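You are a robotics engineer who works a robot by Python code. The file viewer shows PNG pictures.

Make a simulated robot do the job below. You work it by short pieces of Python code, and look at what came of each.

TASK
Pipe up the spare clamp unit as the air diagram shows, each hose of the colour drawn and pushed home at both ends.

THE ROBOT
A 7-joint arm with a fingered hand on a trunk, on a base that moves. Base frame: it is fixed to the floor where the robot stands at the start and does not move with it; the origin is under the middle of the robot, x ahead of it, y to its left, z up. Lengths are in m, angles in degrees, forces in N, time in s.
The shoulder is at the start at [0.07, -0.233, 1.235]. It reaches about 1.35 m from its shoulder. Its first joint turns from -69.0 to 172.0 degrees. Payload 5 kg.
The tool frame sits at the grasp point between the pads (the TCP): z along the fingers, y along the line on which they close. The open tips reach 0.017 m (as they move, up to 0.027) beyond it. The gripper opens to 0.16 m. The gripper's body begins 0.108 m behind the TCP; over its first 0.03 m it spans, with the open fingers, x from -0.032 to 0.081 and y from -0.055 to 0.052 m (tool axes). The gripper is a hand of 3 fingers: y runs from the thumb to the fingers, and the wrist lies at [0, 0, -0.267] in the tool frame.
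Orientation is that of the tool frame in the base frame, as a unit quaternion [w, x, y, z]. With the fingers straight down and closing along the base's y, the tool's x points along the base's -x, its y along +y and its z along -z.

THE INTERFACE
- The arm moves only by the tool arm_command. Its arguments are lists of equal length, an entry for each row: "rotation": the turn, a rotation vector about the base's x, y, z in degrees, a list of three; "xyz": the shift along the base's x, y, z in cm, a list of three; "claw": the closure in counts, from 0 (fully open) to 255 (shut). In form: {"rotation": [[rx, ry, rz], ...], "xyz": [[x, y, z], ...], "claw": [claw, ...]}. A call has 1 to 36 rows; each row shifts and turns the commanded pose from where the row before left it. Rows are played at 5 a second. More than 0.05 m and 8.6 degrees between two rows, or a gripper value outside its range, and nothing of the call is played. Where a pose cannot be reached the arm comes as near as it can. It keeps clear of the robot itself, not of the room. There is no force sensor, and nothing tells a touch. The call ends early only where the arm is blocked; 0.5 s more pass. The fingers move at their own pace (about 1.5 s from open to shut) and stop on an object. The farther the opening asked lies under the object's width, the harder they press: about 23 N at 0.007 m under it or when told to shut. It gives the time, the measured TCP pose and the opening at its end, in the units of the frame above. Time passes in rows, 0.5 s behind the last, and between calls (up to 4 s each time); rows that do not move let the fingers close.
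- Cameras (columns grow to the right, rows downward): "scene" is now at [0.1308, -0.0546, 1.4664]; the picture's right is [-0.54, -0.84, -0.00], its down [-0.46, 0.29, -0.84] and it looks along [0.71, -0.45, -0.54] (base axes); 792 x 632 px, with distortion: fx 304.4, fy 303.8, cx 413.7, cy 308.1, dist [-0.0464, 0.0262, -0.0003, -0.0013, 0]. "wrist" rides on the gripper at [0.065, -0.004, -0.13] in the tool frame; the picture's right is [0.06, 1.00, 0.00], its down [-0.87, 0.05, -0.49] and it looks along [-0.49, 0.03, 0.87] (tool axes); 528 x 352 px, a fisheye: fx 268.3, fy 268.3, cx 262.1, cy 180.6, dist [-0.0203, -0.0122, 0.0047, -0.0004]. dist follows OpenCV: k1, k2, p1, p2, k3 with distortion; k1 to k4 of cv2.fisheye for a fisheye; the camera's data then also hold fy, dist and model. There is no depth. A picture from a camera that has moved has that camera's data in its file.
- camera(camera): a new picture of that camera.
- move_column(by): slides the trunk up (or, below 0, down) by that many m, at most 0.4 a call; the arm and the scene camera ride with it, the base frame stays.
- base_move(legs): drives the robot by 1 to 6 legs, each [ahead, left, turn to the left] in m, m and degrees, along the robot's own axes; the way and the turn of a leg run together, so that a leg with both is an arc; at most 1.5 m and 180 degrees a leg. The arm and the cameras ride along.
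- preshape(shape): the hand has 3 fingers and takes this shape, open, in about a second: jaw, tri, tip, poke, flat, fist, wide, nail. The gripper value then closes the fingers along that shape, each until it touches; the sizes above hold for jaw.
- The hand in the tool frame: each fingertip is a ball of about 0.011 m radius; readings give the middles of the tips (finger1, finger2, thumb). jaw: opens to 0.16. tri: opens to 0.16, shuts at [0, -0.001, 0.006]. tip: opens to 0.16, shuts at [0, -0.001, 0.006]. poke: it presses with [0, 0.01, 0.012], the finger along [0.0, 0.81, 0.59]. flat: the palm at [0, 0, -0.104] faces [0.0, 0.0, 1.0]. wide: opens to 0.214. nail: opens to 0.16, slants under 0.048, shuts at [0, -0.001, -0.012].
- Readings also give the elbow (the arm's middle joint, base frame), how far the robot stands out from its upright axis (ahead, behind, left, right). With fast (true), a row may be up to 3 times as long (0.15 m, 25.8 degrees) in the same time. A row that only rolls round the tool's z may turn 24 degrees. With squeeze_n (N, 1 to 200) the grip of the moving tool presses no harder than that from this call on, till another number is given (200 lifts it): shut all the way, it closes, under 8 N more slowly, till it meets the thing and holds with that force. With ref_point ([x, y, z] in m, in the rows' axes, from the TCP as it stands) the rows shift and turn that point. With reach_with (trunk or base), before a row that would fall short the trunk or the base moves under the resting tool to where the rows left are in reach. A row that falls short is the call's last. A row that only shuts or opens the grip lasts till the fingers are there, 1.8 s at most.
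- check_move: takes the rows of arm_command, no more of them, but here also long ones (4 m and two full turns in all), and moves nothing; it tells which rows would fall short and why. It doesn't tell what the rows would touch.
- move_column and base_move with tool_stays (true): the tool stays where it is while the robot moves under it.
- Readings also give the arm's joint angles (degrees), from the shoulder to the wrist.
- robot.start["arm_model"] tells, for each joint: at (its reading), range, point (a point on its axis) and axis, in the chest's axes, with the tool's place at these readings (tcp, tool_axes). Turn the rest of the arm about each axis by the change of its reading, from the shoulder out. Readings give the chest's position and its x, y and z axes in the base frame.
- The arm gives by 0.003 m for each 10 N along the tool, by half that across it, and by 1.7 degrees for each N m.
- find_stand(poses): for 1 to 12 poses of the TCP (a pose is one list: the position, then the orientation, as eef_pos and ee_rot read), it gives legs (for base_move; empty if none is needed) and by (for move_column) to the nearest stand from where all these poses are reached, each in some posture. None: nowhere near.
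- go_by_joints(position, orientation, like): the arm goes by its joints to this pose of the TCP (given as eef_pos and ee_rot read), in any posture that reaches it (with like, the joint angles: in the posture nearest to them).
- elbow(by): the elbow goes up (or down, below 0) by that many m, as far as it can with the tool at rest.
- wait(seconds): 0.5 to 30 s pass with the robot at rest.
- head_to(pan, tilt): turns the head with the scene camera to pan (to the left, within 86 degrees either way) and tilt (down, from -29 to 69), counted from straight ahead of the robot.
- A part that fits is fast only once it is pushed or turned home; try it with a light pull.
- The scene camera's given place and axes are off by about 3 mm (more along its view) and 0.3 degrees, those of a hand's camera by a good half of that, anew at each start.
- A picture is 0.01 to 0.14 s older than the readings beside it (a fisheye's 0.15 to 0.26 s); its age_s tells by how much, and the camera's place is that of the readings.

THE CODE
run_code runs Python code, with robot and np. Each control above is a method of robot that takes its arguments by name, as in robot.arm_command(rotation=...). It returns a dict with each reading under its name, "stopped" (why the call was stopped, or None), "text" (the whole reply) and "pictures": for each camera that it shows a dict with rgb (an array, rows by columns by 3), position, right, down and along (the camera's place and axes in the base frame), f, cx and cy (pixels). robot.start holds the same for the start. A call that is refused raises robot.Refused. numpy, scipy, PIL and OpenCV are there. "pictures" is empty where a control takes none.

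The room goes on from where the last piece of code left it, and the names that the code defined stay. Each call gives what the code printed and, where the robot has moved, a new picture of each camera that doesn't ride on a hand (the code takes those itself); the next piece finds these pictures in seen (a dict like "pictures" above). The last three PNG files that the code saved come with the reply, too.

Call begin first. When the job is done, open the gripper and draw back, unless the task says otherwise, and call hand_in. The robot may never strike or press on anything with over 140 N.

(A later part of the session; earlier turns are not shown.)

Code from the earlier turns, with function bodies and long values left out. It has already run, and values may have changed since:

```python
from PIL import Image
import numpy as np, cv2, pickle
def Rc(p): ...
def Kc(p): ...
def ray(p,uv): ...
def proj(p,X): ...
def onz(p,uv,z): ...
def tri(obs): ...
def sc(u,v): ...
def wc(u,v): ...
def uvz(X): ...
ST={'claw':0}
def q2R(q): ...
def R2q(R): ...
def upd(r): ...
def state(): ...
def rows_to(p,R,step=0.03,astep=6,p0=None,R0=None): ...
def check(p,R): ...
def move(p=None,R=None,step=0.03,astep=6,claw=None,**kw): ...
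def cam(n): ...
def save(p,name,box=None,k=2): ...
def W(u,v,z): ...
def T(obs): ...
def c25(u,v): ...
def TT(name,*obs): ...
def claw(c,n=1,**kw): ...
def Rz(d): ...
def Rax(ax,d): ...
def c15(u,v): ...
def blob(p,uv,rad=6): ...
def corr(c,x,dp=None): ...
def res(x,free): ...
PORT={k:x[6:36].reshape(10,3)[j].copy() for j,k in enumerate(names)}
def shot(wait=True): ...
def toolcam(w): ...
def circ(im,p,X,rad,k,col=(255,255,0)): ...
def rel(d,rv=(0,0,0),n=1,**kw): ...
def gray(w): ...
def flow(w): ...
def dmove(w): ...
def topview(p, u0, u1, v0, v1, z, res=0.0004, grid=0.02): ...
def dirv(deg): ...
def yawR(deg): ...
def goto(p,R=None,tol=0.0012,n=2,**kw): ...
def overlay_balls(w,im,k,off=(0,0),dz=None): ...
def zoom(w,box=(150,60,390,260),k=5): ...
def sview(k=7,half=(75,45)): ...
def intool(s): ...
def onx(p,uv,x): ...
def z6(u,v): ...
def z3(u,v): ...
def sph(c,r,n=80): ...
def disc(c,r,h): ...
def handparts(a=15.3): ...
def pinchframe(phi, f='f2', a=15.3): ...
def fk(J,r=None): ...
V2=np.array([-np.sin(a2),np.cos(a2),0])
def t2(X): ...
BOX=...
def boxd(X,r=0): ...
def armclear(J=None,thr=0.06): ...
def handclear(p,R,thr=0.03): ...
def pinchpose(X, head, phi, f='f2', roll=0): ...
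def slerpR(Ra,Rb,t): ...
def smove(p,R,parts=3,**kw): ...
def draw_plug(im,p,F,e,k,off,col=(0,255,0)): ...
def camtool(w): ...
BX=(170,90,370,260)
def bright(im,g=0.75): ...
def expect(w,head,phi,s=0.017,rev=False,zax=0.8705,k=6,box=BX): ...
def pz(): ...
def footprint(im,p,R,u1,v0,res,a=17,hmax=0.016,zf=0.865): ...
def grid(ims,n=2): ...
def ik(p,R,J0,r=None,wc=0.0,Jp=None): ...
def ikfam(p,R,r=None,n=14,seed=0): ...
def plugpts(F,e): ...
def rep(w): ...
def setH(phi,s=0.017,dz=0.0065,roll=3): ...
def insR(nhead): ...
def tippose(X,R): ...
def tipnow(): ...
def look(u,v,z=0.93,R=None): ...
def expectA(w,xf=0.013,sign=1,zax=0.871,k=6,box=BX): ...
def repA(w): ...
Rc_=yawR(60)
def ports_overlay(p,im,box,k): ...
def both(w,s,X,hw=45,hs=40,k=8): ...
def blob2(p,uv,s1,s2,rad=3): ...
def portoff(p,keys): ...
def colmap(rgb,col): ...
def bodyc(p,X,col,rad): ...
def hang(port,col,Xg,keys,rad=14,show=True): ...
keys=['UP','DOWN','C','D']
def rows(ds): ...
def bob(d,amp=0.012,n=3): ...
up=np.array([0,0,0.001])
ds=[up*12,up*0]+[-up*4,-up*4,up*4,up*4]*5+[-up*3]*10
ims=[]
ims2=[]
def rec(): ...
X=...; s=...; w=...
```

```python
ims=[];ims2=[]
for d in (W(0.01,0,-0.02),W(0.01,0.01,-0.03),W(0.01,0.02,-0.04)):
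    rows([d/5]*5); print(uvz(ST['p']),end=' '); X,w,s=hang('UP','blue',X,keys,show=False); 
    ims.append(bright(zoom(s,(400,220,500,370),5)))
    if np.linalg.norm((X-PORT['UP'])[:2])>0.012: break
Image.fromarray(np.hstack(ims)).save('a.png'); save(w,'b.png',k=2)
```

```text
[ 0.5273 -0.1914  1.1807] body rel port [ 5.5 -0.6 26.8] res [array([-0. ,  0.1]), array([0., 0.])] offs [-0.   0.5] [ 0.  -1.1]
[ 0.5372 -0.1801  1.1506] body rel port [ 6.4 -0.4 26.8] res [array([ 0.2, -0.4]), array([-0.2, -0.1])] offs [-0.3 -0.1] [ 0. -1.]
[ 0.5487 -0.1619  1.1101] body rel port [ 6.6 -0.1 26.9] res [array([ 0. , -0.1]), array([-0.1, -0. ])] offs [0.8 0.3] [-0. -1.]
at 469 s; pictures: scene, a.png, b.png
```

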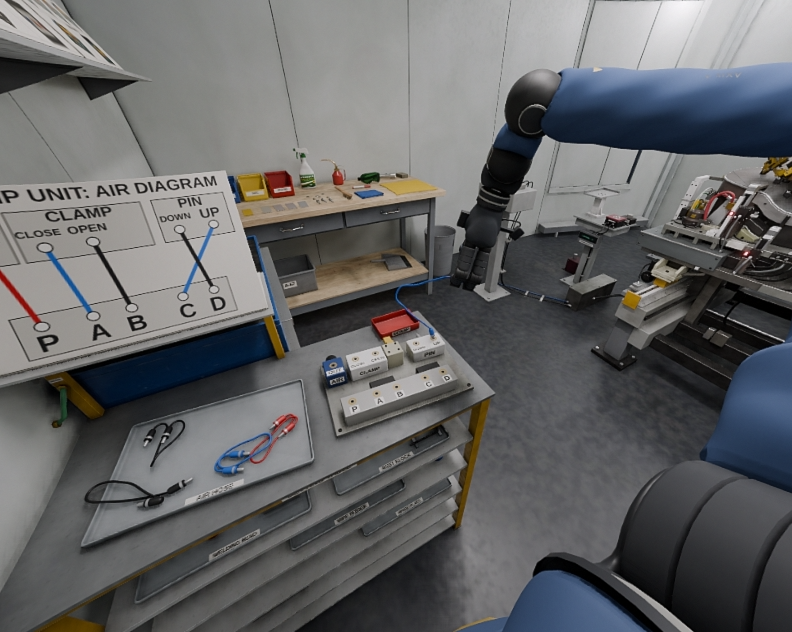

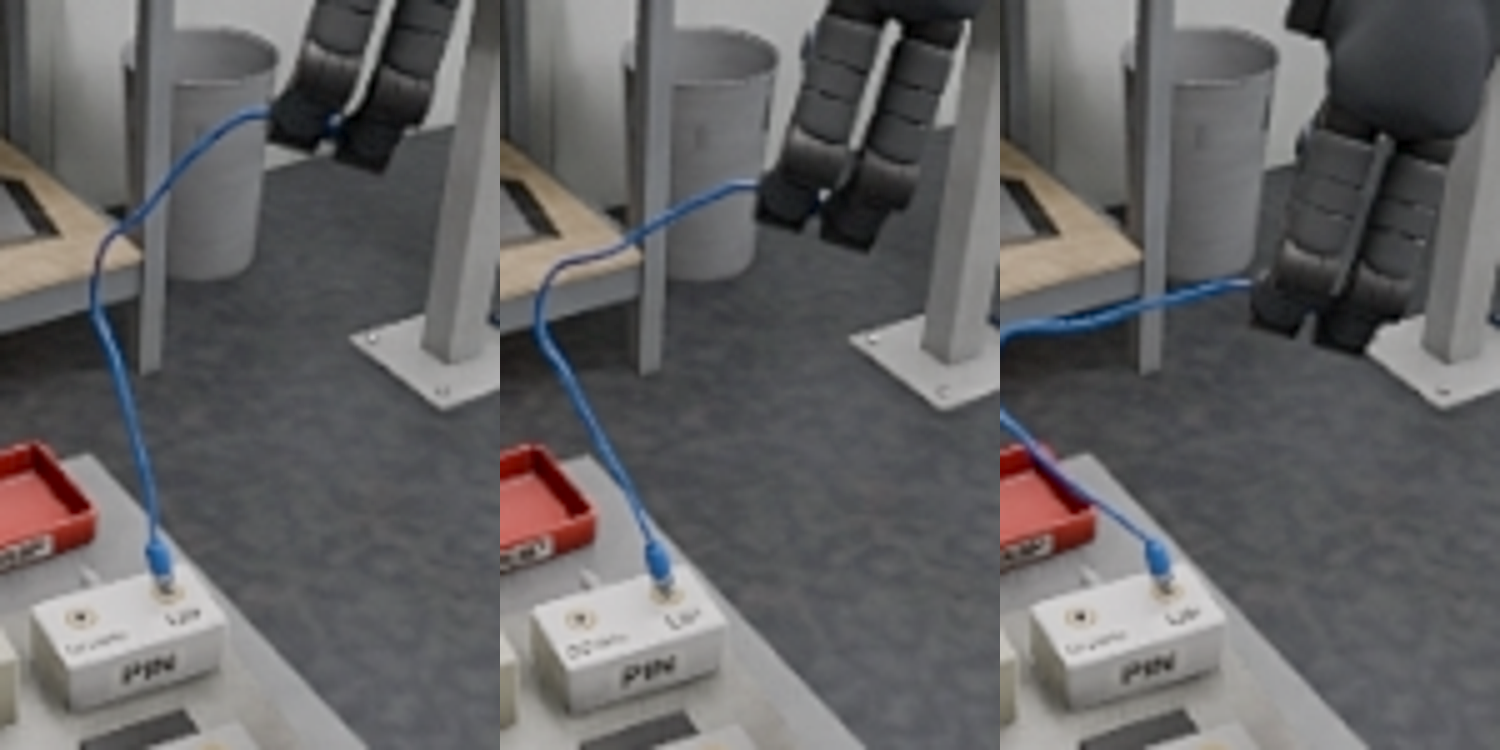

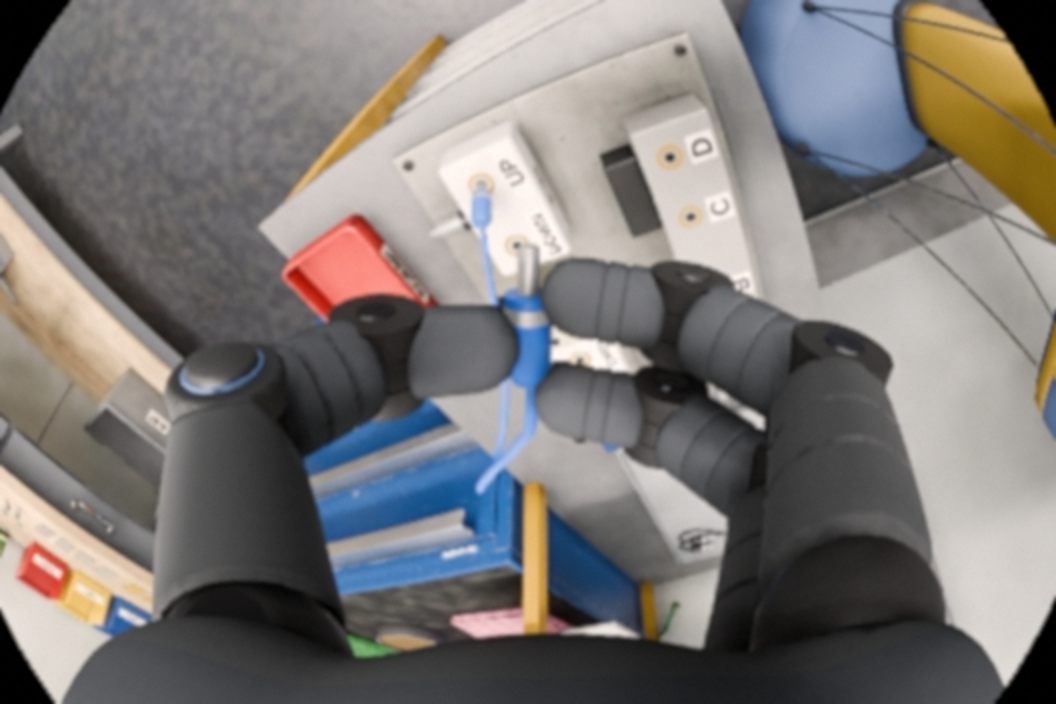

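```python
def sstat(port='UP',box=(390,290,480,390),k=6):
    s=cam('scene'); return bright(zoom(s,box,k))
ims=[]
move(W(0.59,-0.12,1.02),Rc_,step=0.008,astep=2); ims.append(sstat())
move(W(0.625,-0.087,0.95),Rc_,step=0.008); ims.append(sstat())
move(W(0.625,-0.087,0.911),Rc_,step=0.006); ims.append(sstat())
grid(ims,3).save('a.png'); w=shot(); save(w,'b.png',k=2)
```

```text
at [ 0.5021 -0.3261  1.0205] err mm [-2.9  1.8  0.5] deg 0.2 w 0.0038 J [137.9, 54.2, -131.7, 127.5, -73.8, 19.8, 7.5]
at [ 0.5518 -0.3124  0.9523] err mm [ 2.2 -2.4  2.3] deg 0.1 w 0.0037 J [131.5, 51.9, -132.1, 133.2, -68.2, 12.2, 15.7]
at [ 0.5494 -0.3087  0.9097] err mm [-0.2  1.3 -1.3] deg 0.2 w 0.0037 J [124.8, 53.4, -129.7, 132.9, -68.9, 7.2, 15.0]
at 477 s; pictures: scene, a.png, b.png
```

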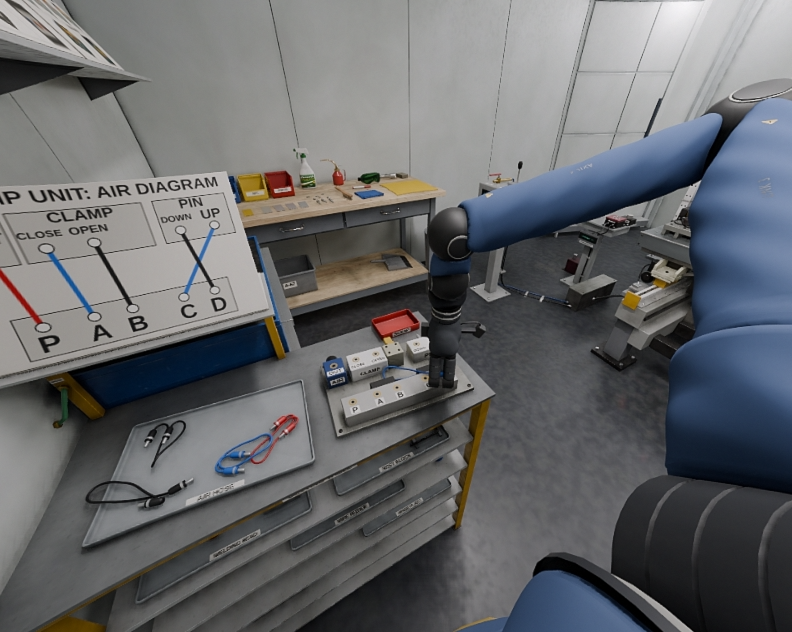

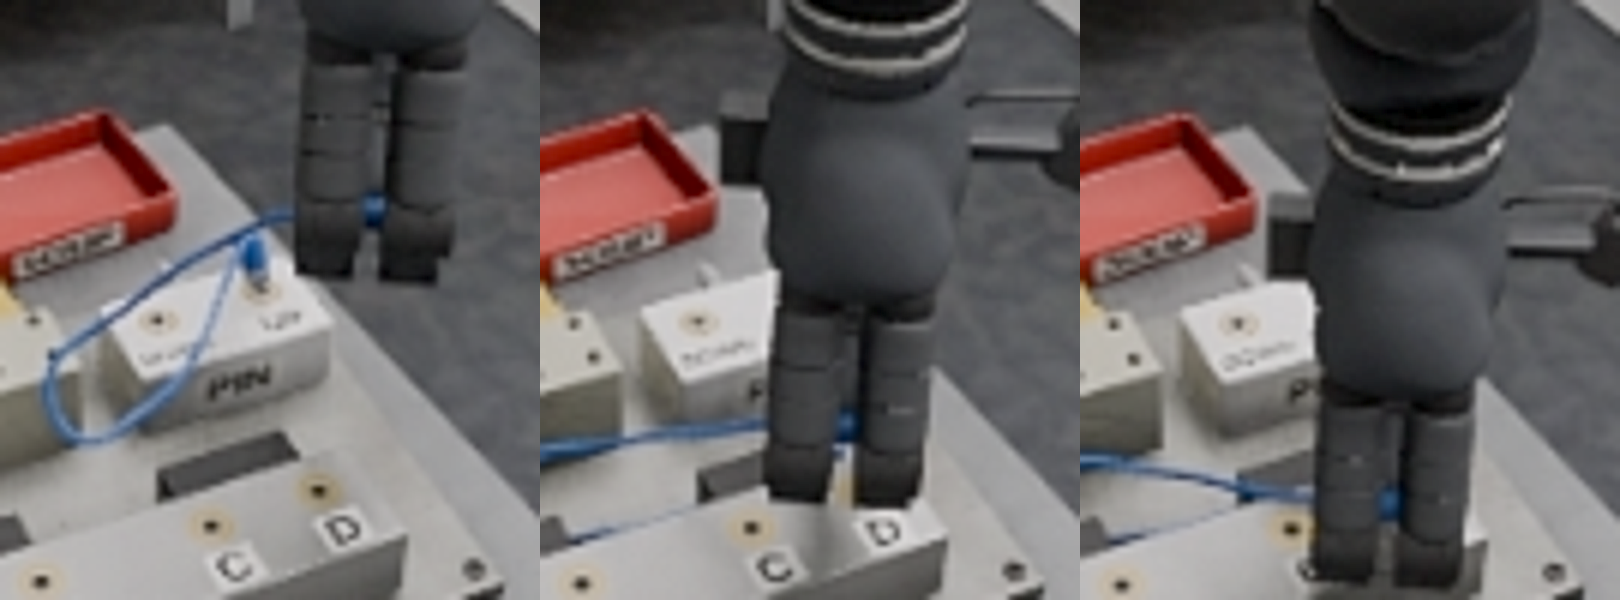

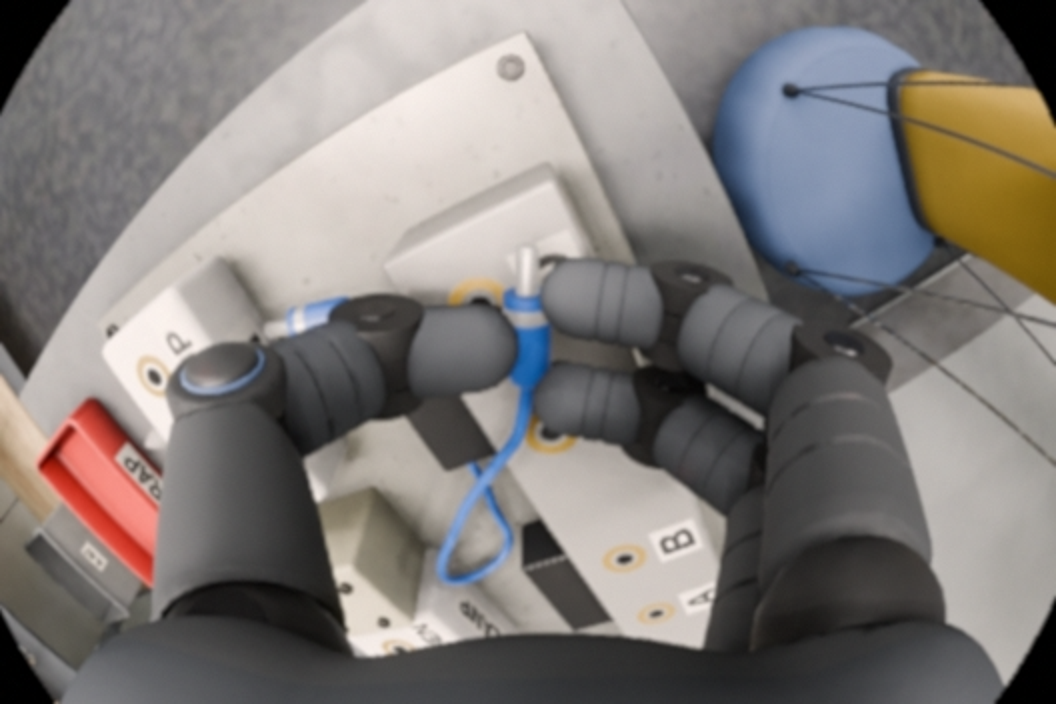

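```python
robot.head_to(pan=-25,tilt=50)
def sv(X,hw=(70,60),k=5):
    s=cam('scene'); q=proj(s,X).astype(int); return bright(zoom(s,(q[0]-hw[0],q[1]-hw[1],q[0]+hw[0],q[1]+hw[1]),k))
ims=[]; Xv=W(0.68,-0.06,0.88)
move(W(0.63,-0.08,0.95),Rc_,step=0.01)
move(W(0.67,0.0,0.945),yawR(4.4),step=0.01,astep=4); ims.append(sv(Xv,k=4))
move(W(0.68,0.06,0.92),yawR(4.4),step=0.01); ims.append(sv(Xv,k=4))
grid(ims,2).save('a.png'); w=shot(); save(w,'b.png',k=2); print(armclear())
```

```text
at [ 0.5571 -0.3055  0.9498] err mm [ 0.3 -0.2 -0.2] deg 0.2 w 0.0041 J [128.9, 53.1, -128.1, 134.0, -71.1, 11.9, 16.5]
at [ 0.6231 -0.2461  0.9461] err mm [-0.3 -0.5  1.1] deg 1.1 w 0.0041 J [142.4, 41.0, -146.4, 144.0, -51.9, 10.7, 84.1]
at [ 0.6223 -0.2452  0.9469] err mm [-32.4 -51.8  26.9] deg 1.0 w 0.0041 J [142.5, 41.0, -146.2, 144.1, -52.0, 10.9, 84.2]
{}
at 485 s; pictures: scene, a.png, b.png
```

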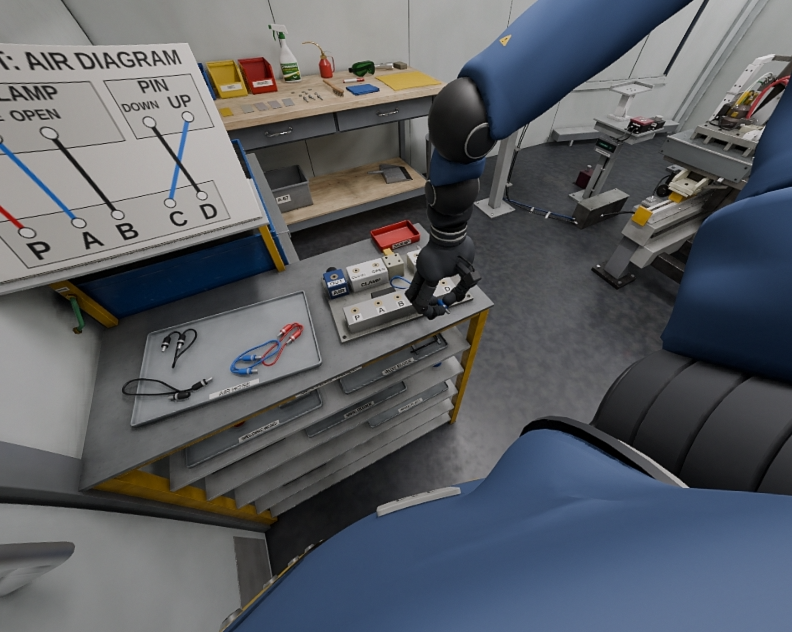

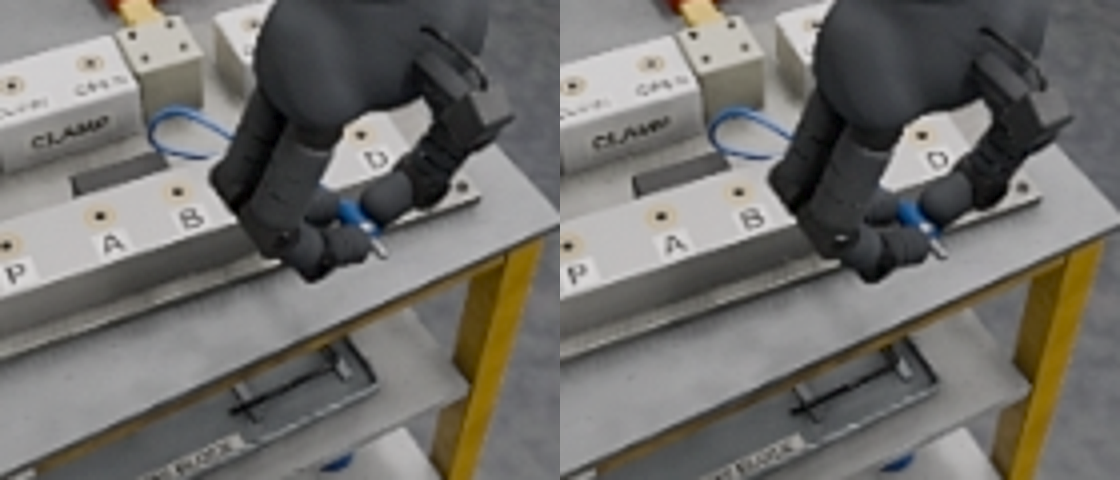

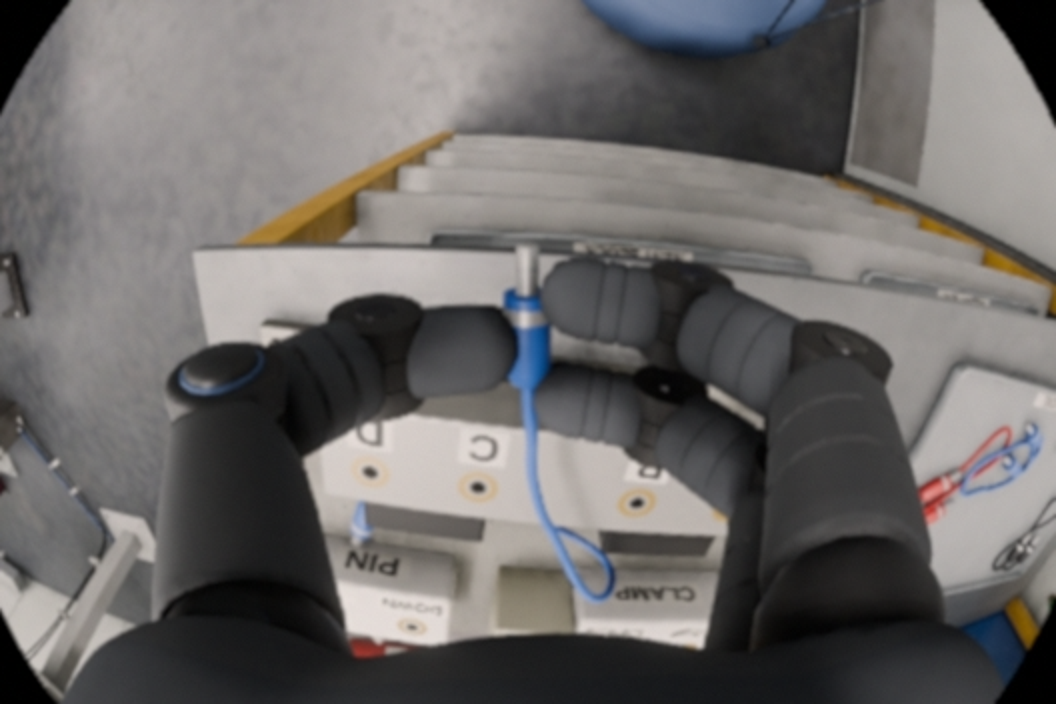

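```python
r=upd(robot.base_move(legs=[[-0.15,0,0]],tool_stays=True)); print(r['text'])
ims=[]
move(W(0.68,0.06,0.92),yawR(4.4),step=0.01); ims.append(sv(Xv,k=4))
w=shot(); save(w,'b.png',k=2)
move(W(0.68,0.055,0.82),yawR(4.4),step=0.01); ims.append(sv(Xv,k=4))
grid(ims,2).save('a.png'); w=shot(); save(w,'c.png',k=2); print(armclear(),handclear(ST['p'],ST['R']))
```

```text
time: 488.3
eef_pos: [0.6234, -0.2442, 0.9465]
ee_rot: [-0.006, 0.804, 0.594, 0.008]
gripper_width: 0.0038
shape: nail
fingertips: [[0.0153, 0.0116, -0.0124], [-0.0152, 0.012, -0.0119], [-0.0001, -0.0154, -0.0134]]
joint angles: [136.5, 36.2, -145.3, 125.2, -51.6, 17.7, 73.5]
elbow: [0.4317, 0.0565, 1.5509]
trunk travel left (down, up): [-0.625, 0.315]
robot x, y, heading: [1.0901, 0.2497, -110.4]
stands out: [0.685, 0.28, 0.28, 0.651]
chest position: [1.0819, 0.2489, 1.2339]
chest axes: [[-0.3462, -0.9382, -0.0041], [0.9382, -0.3462, 0.0041], [-0.0052, -0.0025, 1.0]]
head pan, tilt: [-25.0, 49.9]
at [ 0.6542 -0.1915  0.9198] err mm [-0.5  1.9 -0.2] deg 0.3 w 0.0038 J [127.8, 43.9, -132.7, 133.1, -62.3, 9.5, 78.3]
at [ 0.6529 -0.1996  0.8203] err mm [ 0.1 -1.6  0.3] deg 0.4 w 0.0037 J [110.1, 46.9, -124.8, 129.5, -66.1, -1.9, 74.9]
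{} {}
at 494 s; pictures: scene, b.png, a.png, c.png
```

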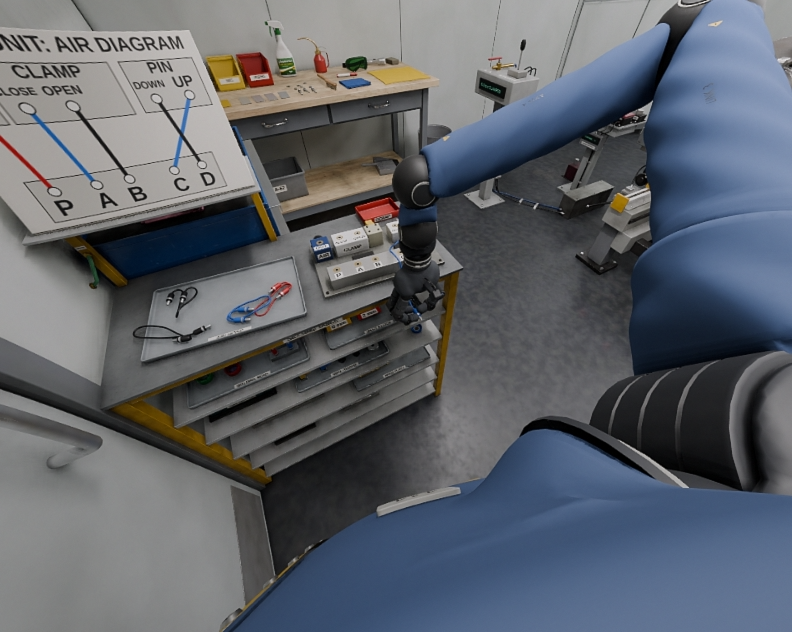

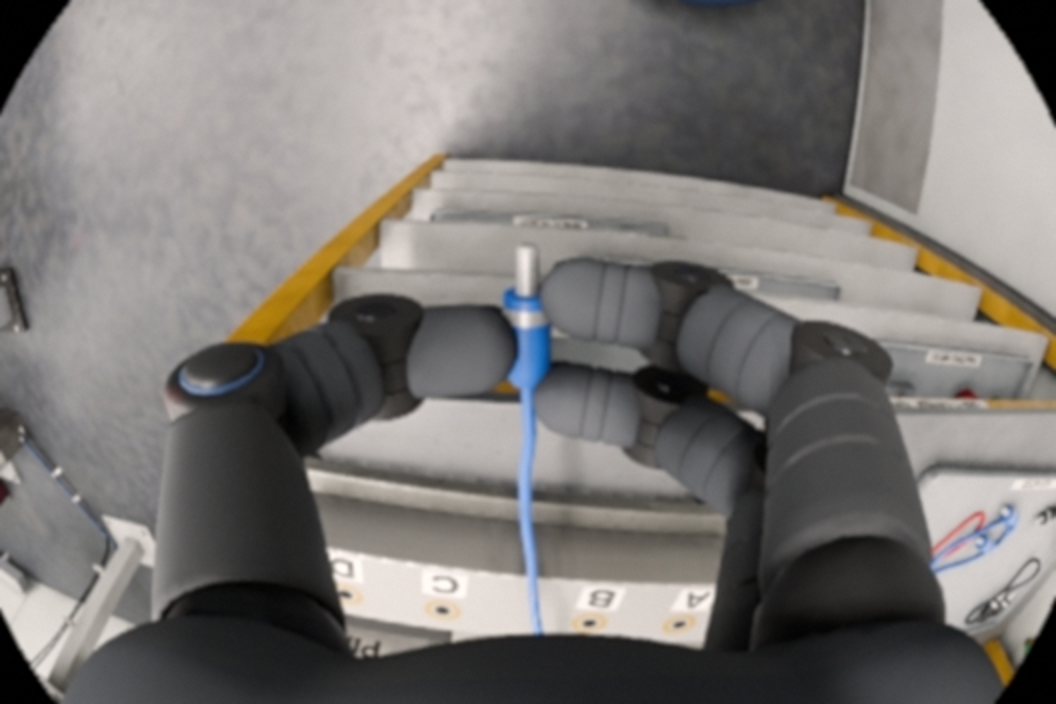

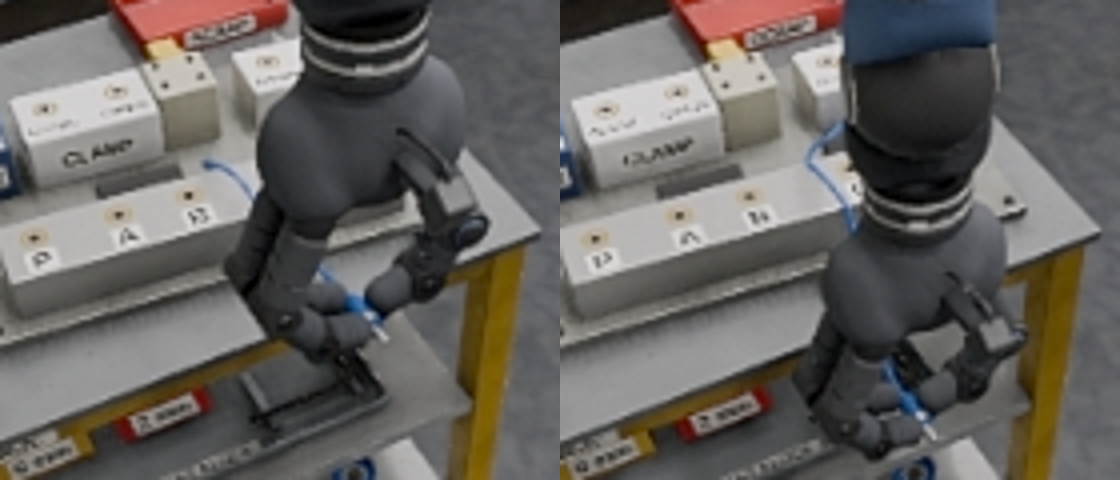

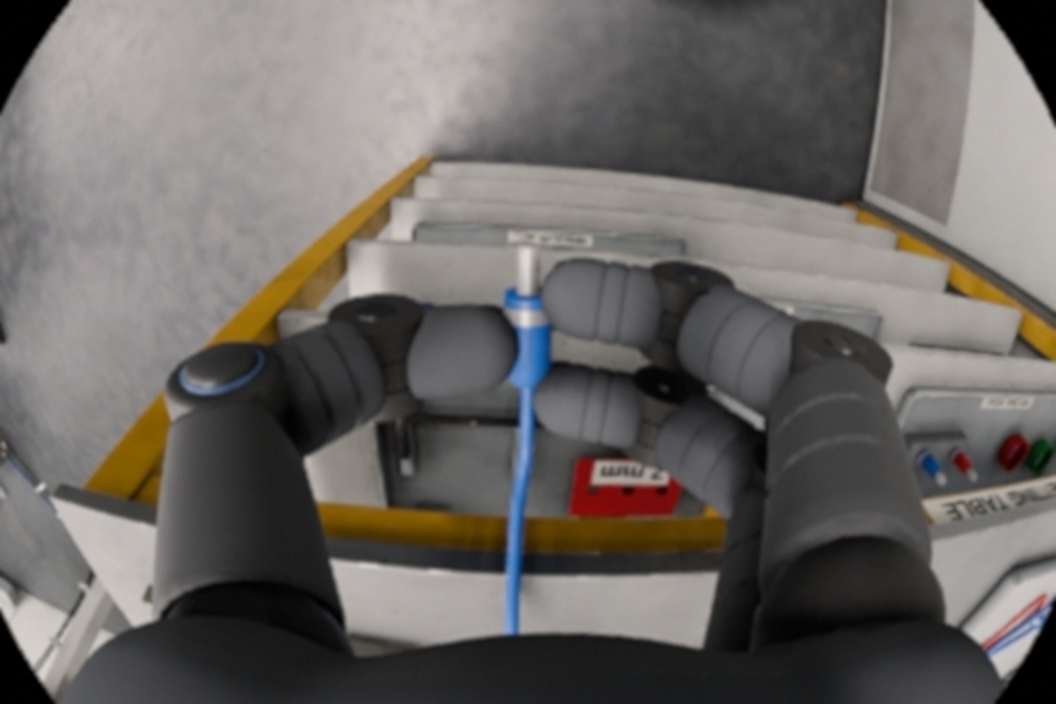

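```python
move(W(0.68,0.04,0.805),yawR(4.4),step=0.008)
claw(215,n=3); upd(robot.wait(seconds=1)); w=shot(); ims=[bright(zoom(w,(120,60,420,330),2))]
claw(60); move(W(0.68,0.075,0.81),yawR(4.4),step=0.01); upd(robot.wait(seconds=1.5)); wa=shot(); ims.append(bright(zoom(wa,(120,60,420,330),2)))
grid(ims).save('a.png')
move(W(0.76,0.09,0.86),yawR(-20),step=0.02); wb=shot(); save(wb,'b.png',k=2)
Image.fromarray(sv(W(0.68,-0.02,0.83),k=7)).save('c.png')
```

```text
at [ 0.6482 -0.2101  0.8037] err mm [ 0.9  1.9 -1.3] deg 0.3 w 0.0037 J [108.5, 45.9, -125.0, 127.3, -65.7, -2.9, 73.8]
claw 215 w 0.0241 [[0.0143, 0.0231, -0.0121], [-0.0149, 0.0232, -0.0116], [-0.0002, -0.0247, -0.0133]]
claw 60 w 0.118 [[0.0147, 0.0705, 0.0066], [-0.0149, 0.0711, 0.0061], [0.0009, -0.0732, 0.0047]]
at [ 0.6604 -0.1816  0.8109] err mm [ 0.2 -2.2  0.9] deg 0.2 w 0.1182 J [109.8, 47.0, -125.4, 131.5, -66.1, -3.1, 76.5]
at [ 0.7385 -0.1913  0.8583] err mm [-1.6  3.5 -1.7] deg 0.6 w 0.1182 J [111.2, 39.3, -119.2, 135.1, -68.0, 0.4, 112.7]
at 505 s; pictures: scene, a.png, b.png, c.png
```

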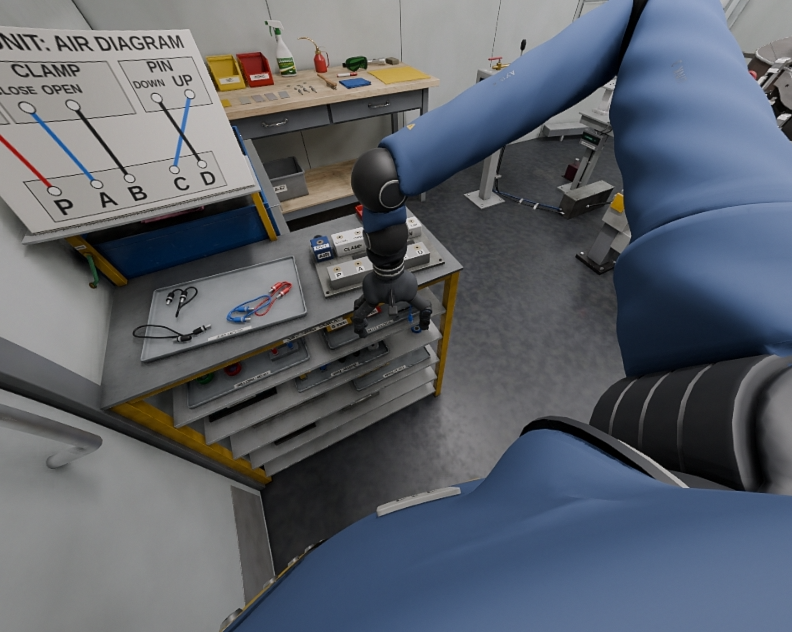

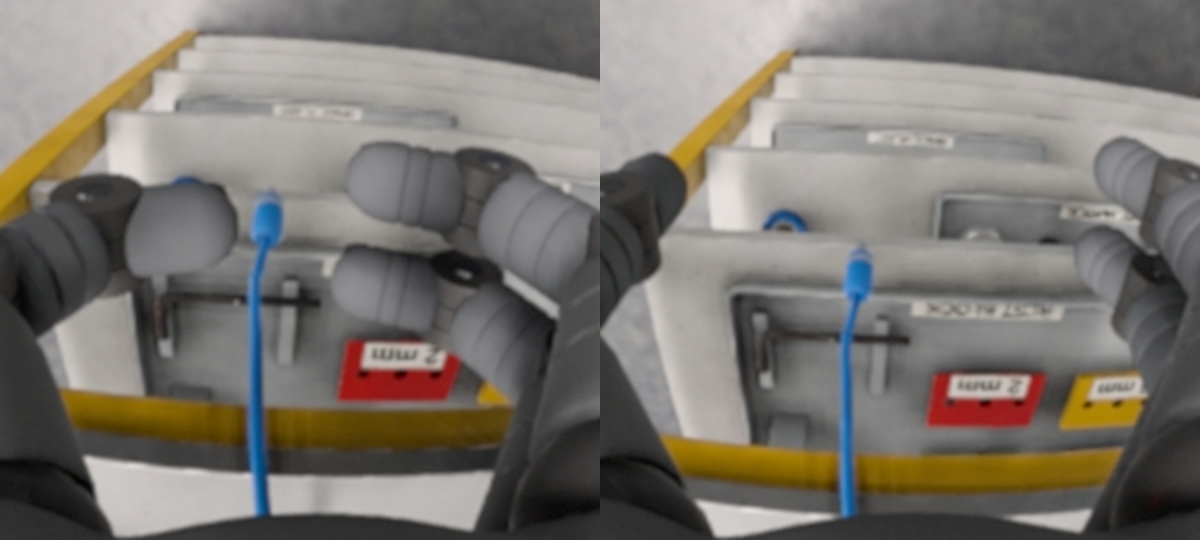

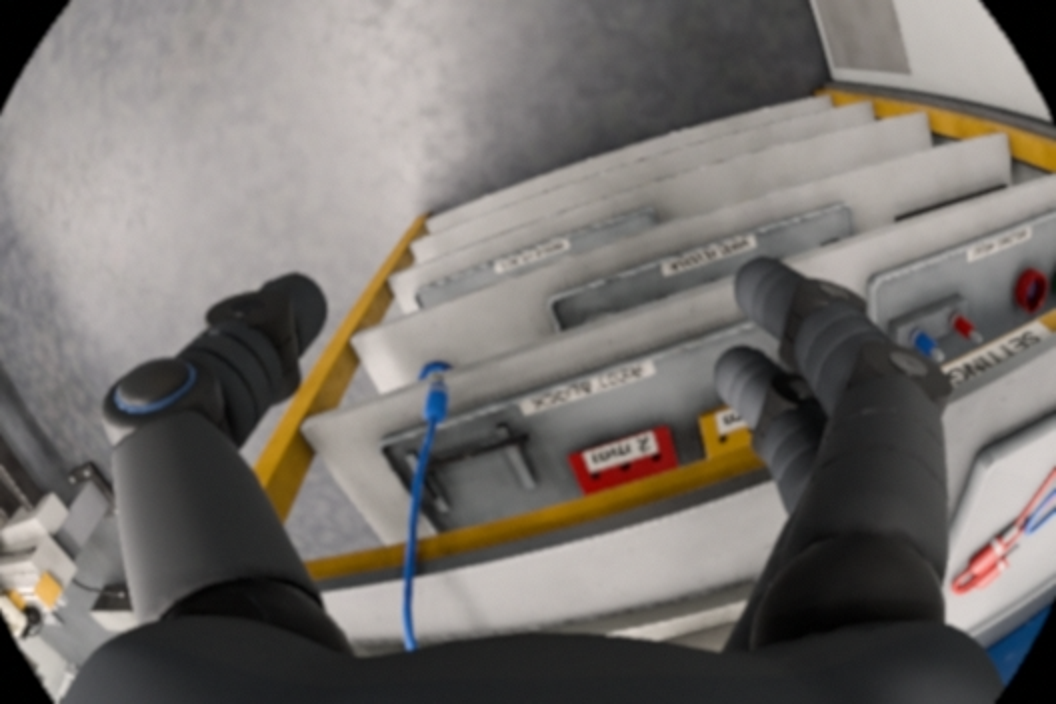

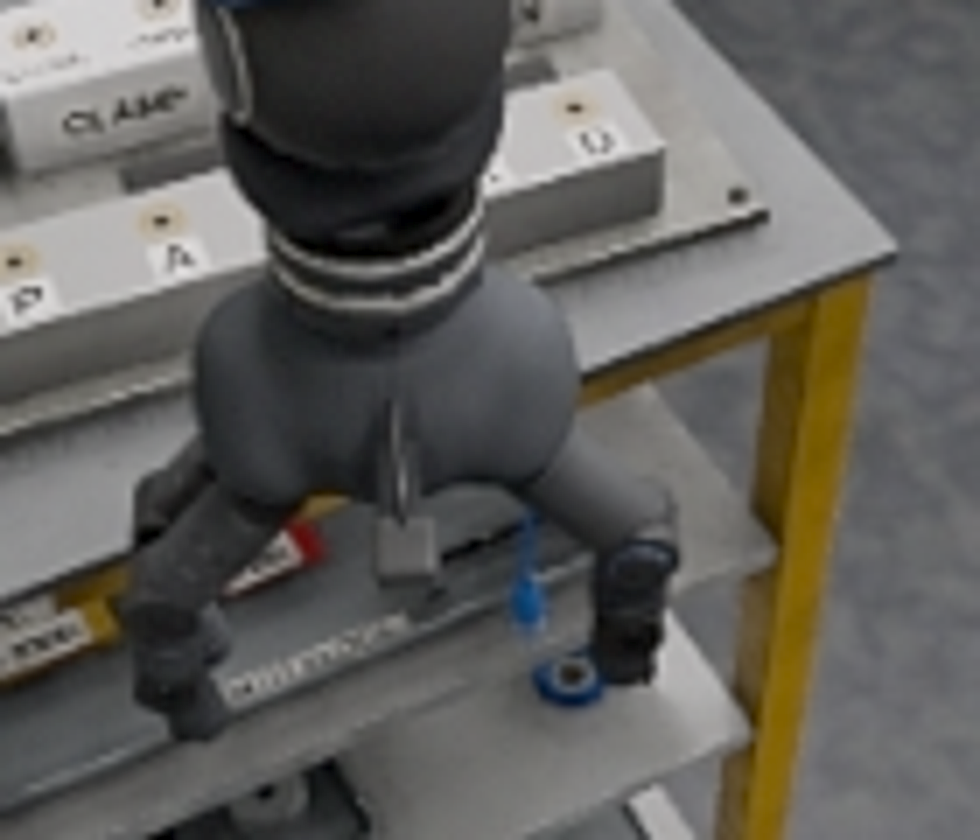

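```python
move(W(0.62,0.08,0.83),yawR(30),step=0.02); wc_=shot()
Xg=tri([(wa,(250,198)),(wb,(217.5,202))])[0]; print(uvz(Xg))
def tri_body(ws,Xg,col,rad=14):
    X,e=tri([(p,bodyc(p,Xg,col,rad)) for p in ws]); print('body',uvz(X),e); return X
X=tri_body([wa,wb,wc_],Xg,'blue')
def showplug(ws,F,E,hw=28,k=9,name='a.png'):
    ims=[]
    for p in ws:
        q=proj(p,F-E*0.008).astype(int); b=(q[0]-hw,q[1]-hw,q[0]+hw,q[1]+hw); im=bright(zoom(p,b,k)); draw_plug(im,p,F,E,k,b[:2]); ims.append(im)
    grid(ims,min(3,len(ims))).save(name)
Dn=np.array([0,0,-1.])
showplug([wa,wb,wc_],X+Dn*0.016,Dn)
print('edge',t2(onz(wb,(230,287),0.862)),t2(onz(wb,(350,253),0.862)), t2(X))
```

```text
at [ 0.6065 -0.1544  0.8293] err mm [ 0.3 -1.6 -0.7] deg 0.6 w 0.1182 J [113.6, 54.8, -127.7, 132.1, -67.5, -1.9, 43.4]
[0.6795 0.0045 0.7402]
body [0.6777 0.0006 0.7376] [array([-0.7,  0.6]), array([ 0.3, -0.1]), array([ 0.5, -0.4])]
edge [ 0.7011 -0.0578  0.862 ] [ 0.7983 -0.0556  0.862 ] [ 0.6758 -0.0514  0.7376]
at 508 s; pictures: scene, a.png
```

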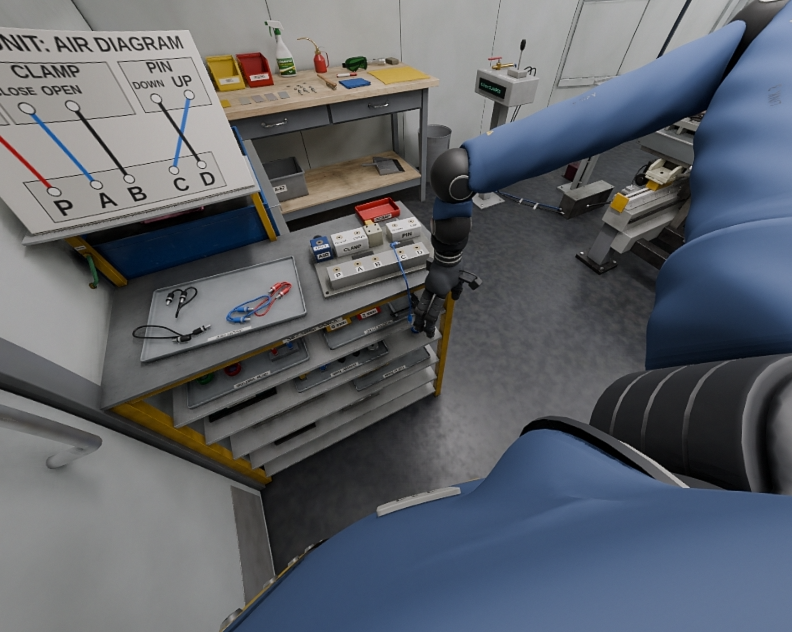

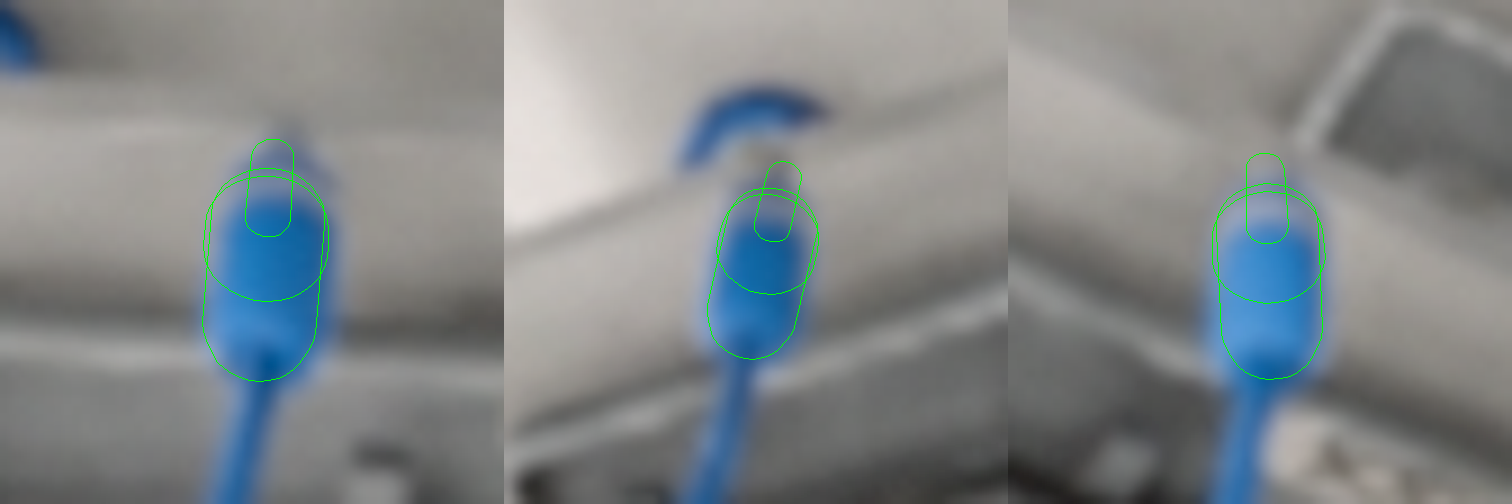

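```python
ev=-0.057
BOX['table']=(t2,[0.497,-0.47,0.85],[1.4,ev,0.862]); BOX['rail']=(t2,[0.51,-0.46,0.815],[1.4,ev-0.008,0.85]); BOX['sh1']=(t2,[0.53,-0.45,0.69],[1.4,ev-0.012,0.712]); BOX['leg']=(t2,[0.505,-0.105,0],[0.555,ev-0.006,0.85])
_hp=handparts
def handparts(a=14.1):
    P=_hp(a); P['palm']=np.array([[x,y,z] for x in (-32,0,32) for y in (-45,-20,0,20,42) for z in (-112,-120,-130,-140,-150)])/1000
    P['box']=np.array([[x,y,z] for x in (-35,-58) for y in (-18,18) for z in (-140,-175)])/1000
    s=np.linspace(0,1,5)[1:-1,None,None]
    for f,(b,m) in {'f1':('f1b','f1mj'),'f2':('f2b','f2mj'),'t':('tb','tmj')}.items():
        cb=P[b].mean(0); cm=P[m].mean(0); P[f+'prox']=np.vstack([sph(cb+(cm-cb)*t,0.0135,40) for t in (0.25,0.5,0.75)])
    return P
pinchframe.__defaults__=('f2',14.1)
print('shelf z',T([(wa,(230,176.5)),(wb,(240,183))]) if False else '')
for psi in (20,25,30):
  for head in (-55,-70,-85):
    p,R=pinchpose(X+[0,0,0.001],head,psi,'f1')
    Hs=handparts(22); top=np.vstack([p+v@R.T for v in Hs.values()]); 
    hose=X+np.outer(np.linspace(0.012,0.125,20),[0,0,1]); dh=np.linalg.norm(top[:,None]-hose[None],axis=2).min()
    print(psi,head,handclear(p,R,0.04),'hose %.3f'%dh)
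```

```text
shelf z 
20 -55 {'sh1': (0.015, 'tnail'), 'rail': (0.001, 'f2mj'), 'table': (0.0, 'palm'), 'manifold': (0.037, 'box')} hose 0.004
20 -70 {'sh1': (0.015, 'tnail'), 'rail': (0.0, 'f2mj'), 'table': (0.001, 'f2prox')} hose 0.004
20 -85 {'sh1': (0.018, 'tnail'), 'rail': (0.0, 'f2mj'), 'table': (0.0, 'f2b')} hose 0.004
25 -55 {'sh1': (0.015, 'tnail'), 'rail': (0.006, 'f2mj'), 'table': (0.006, 'palm')} hose 0.010
25 -70 {'sh1': (0.016, 'tnail'), 'rail': (0.0, 'f2mj'), 'table': (0.006, 'f2prox')} hose 0.010
25 -85 {'sh1': (0.018, 'tnail'), 'rail': (0.0, 'f2mj'), 'table': (0.002, 'f2prox')} hose 0.010
30 -55 {'sh1': (0.014, 'tnail'), 'rail': (0.01, 'f2mj'), 'table': (0.015, 'palm')} hose 0.014
30 -70 {'sh1': (0.016, 'tnail'), 'rail': (0.001, 'f2mj'), 'table': (0.014, 'f2prox')} hose 0.014
30 -85 {'sh1': (0.018, 'tnail'), 'rail': (0.0, 'f2mj'), 'table': (0.009, 'f2prox')} hose 0.014
at 508 s; pictures: none, as the robot has not moved
```

```python
upd(robot.preshape(shape='tip')); ST['claw']=0
PSI=30; Xp=X+[0,0,0.0015]
p,R=pinchpose(Xp,-55,PSI,'f1'); print(check(p+V2*0.05,R))
move(W(0.66,0.09,0.80),slerpR(ST['R'],R,0.5),claw=200)
smove(p+V2*0.05,R,parts=1)
wa=shot(); ims=[bright(zoom(wa,BX,3))]
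smove(p+V2*0.02,R,parts=1,step=0.01)
wb=shot()
def exp_h(w,F,E,k=6,box=BX):
    im=bright(zoom(w,box,k)); draw_plug(im,w,F,E,k,box[:2]); return im
grid([exp_h(wa,X+Dn*0.016,Dn,4),exp_h(wb,X+Dn*0.016,Dn,4)]).save('a.png'); print(ST['r']['joint angles'])
```

```text
every row is in reach
fingertips at the last pose, as now bent (base frame): [[0.734, -0.211, 0.758], [0.725, -0.237, 0.771], [0.558, -0.191, 0.719]]
at [ 0.6459 -0.158   0.8006] err mm [-1.2  0.2  0.6] deg 0.4 w 0.0949 J [105.8, 62.5, -123.5, 138.1, -58.2, -16.6, 51.3]
at [ 0.6437 -0.2046  0.7454] err mm [ 0.3 -0.5 -1.8] deg 0.1 w 0.0347 J [93.1, 68.3, -122.8, 134.7, -35.9, -29.9, 42.4]
at [ 0.6361 -0.2325  0.7467] err mm [ 1.5  0.3 -0.5] deg 0.2 w 0.035 J [92.7, 66.4, -121.6, 131.5, -35.8, -28.0, 42.5]
[92.7, 66.3, -121.6, 131.5, -35.8, -28.0, 42.5]
at 514 s; pictures: scene, a.png
```

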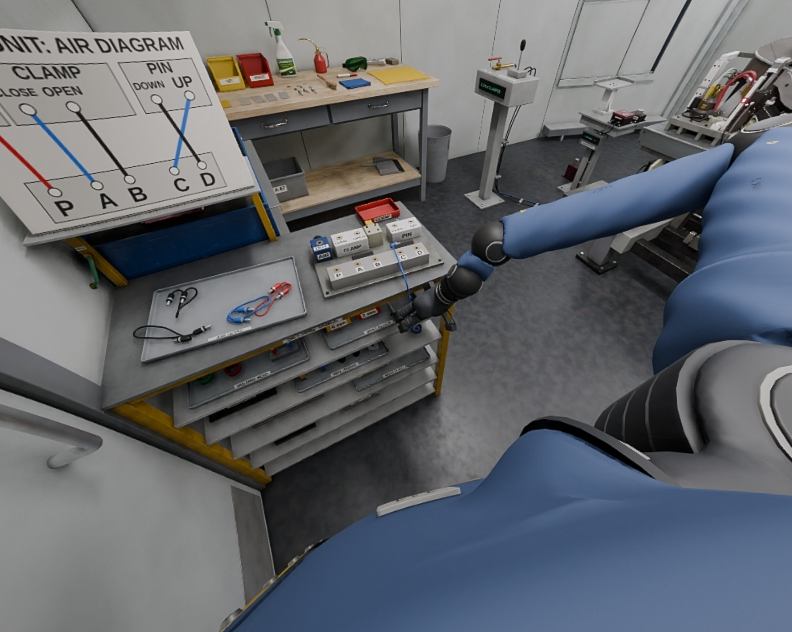

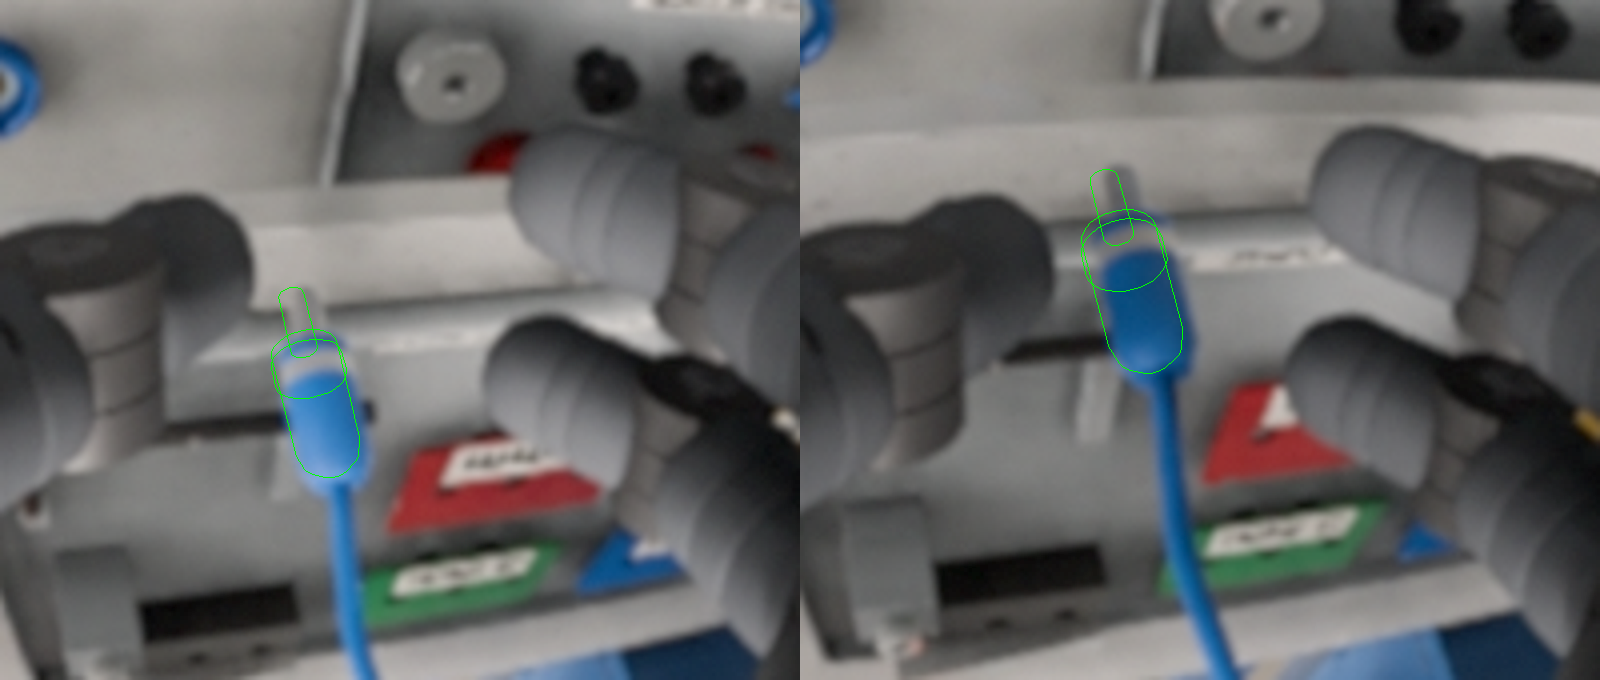

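```python
X2=tri_body([wa,wb,wc_],X,'blue'); X3=tri_body([wa,wb],X,'blue')
Xb=(X2+X)/2; q=bodyc(wb,Xb,'blue',14); d=ray(wb,q); Xb=wb['position']+d*((Xb-wb['position'])@d); print(uvz(Xb))
c,e,l,n=pinchframe(PSI,'f1')
tp,tR=camtool(wb); dd=Xb+[0,0,0.001]-(tp+tR@c); print(uvz(dd))
rel(dd,n=4); claw(225); w=shot(); tp,tR=camtool(w); print(uvz(tp+tR@c),w['tips'])
Image.fromarray(exp_h(w,tp+tR@c+Dn*0.017,Dn)).save('a.png')
```

```text
body [0.6777 0.001  0.74  ] [array([-0.6,  0.7]), array([-0.9, -1.3]), array([0.8, 0.6])]
body [ 0.682  -0.0094  0.7333] [array([0.3, 0. ]), array([-0.3, -0.1])]
[ 0.6785 -0.0001  0.7404]
[-0.     -0.0201  0.0032]
claw 225 w 0.0172 [[0.0151, 0.019, 0.006], [-0.0146, 0.0179, 0.0056], [0.0003, -0.0178, 0.0035]]
[ 0.6776 -0.0009  0.7429] [[ 0.0148  0.0201  0.0071]
 [-0.0151  0.0195  0.006 ]
 [-0.0005 -0.0206  0.0055]]
at 517 s; pictures: scene, a.png
```

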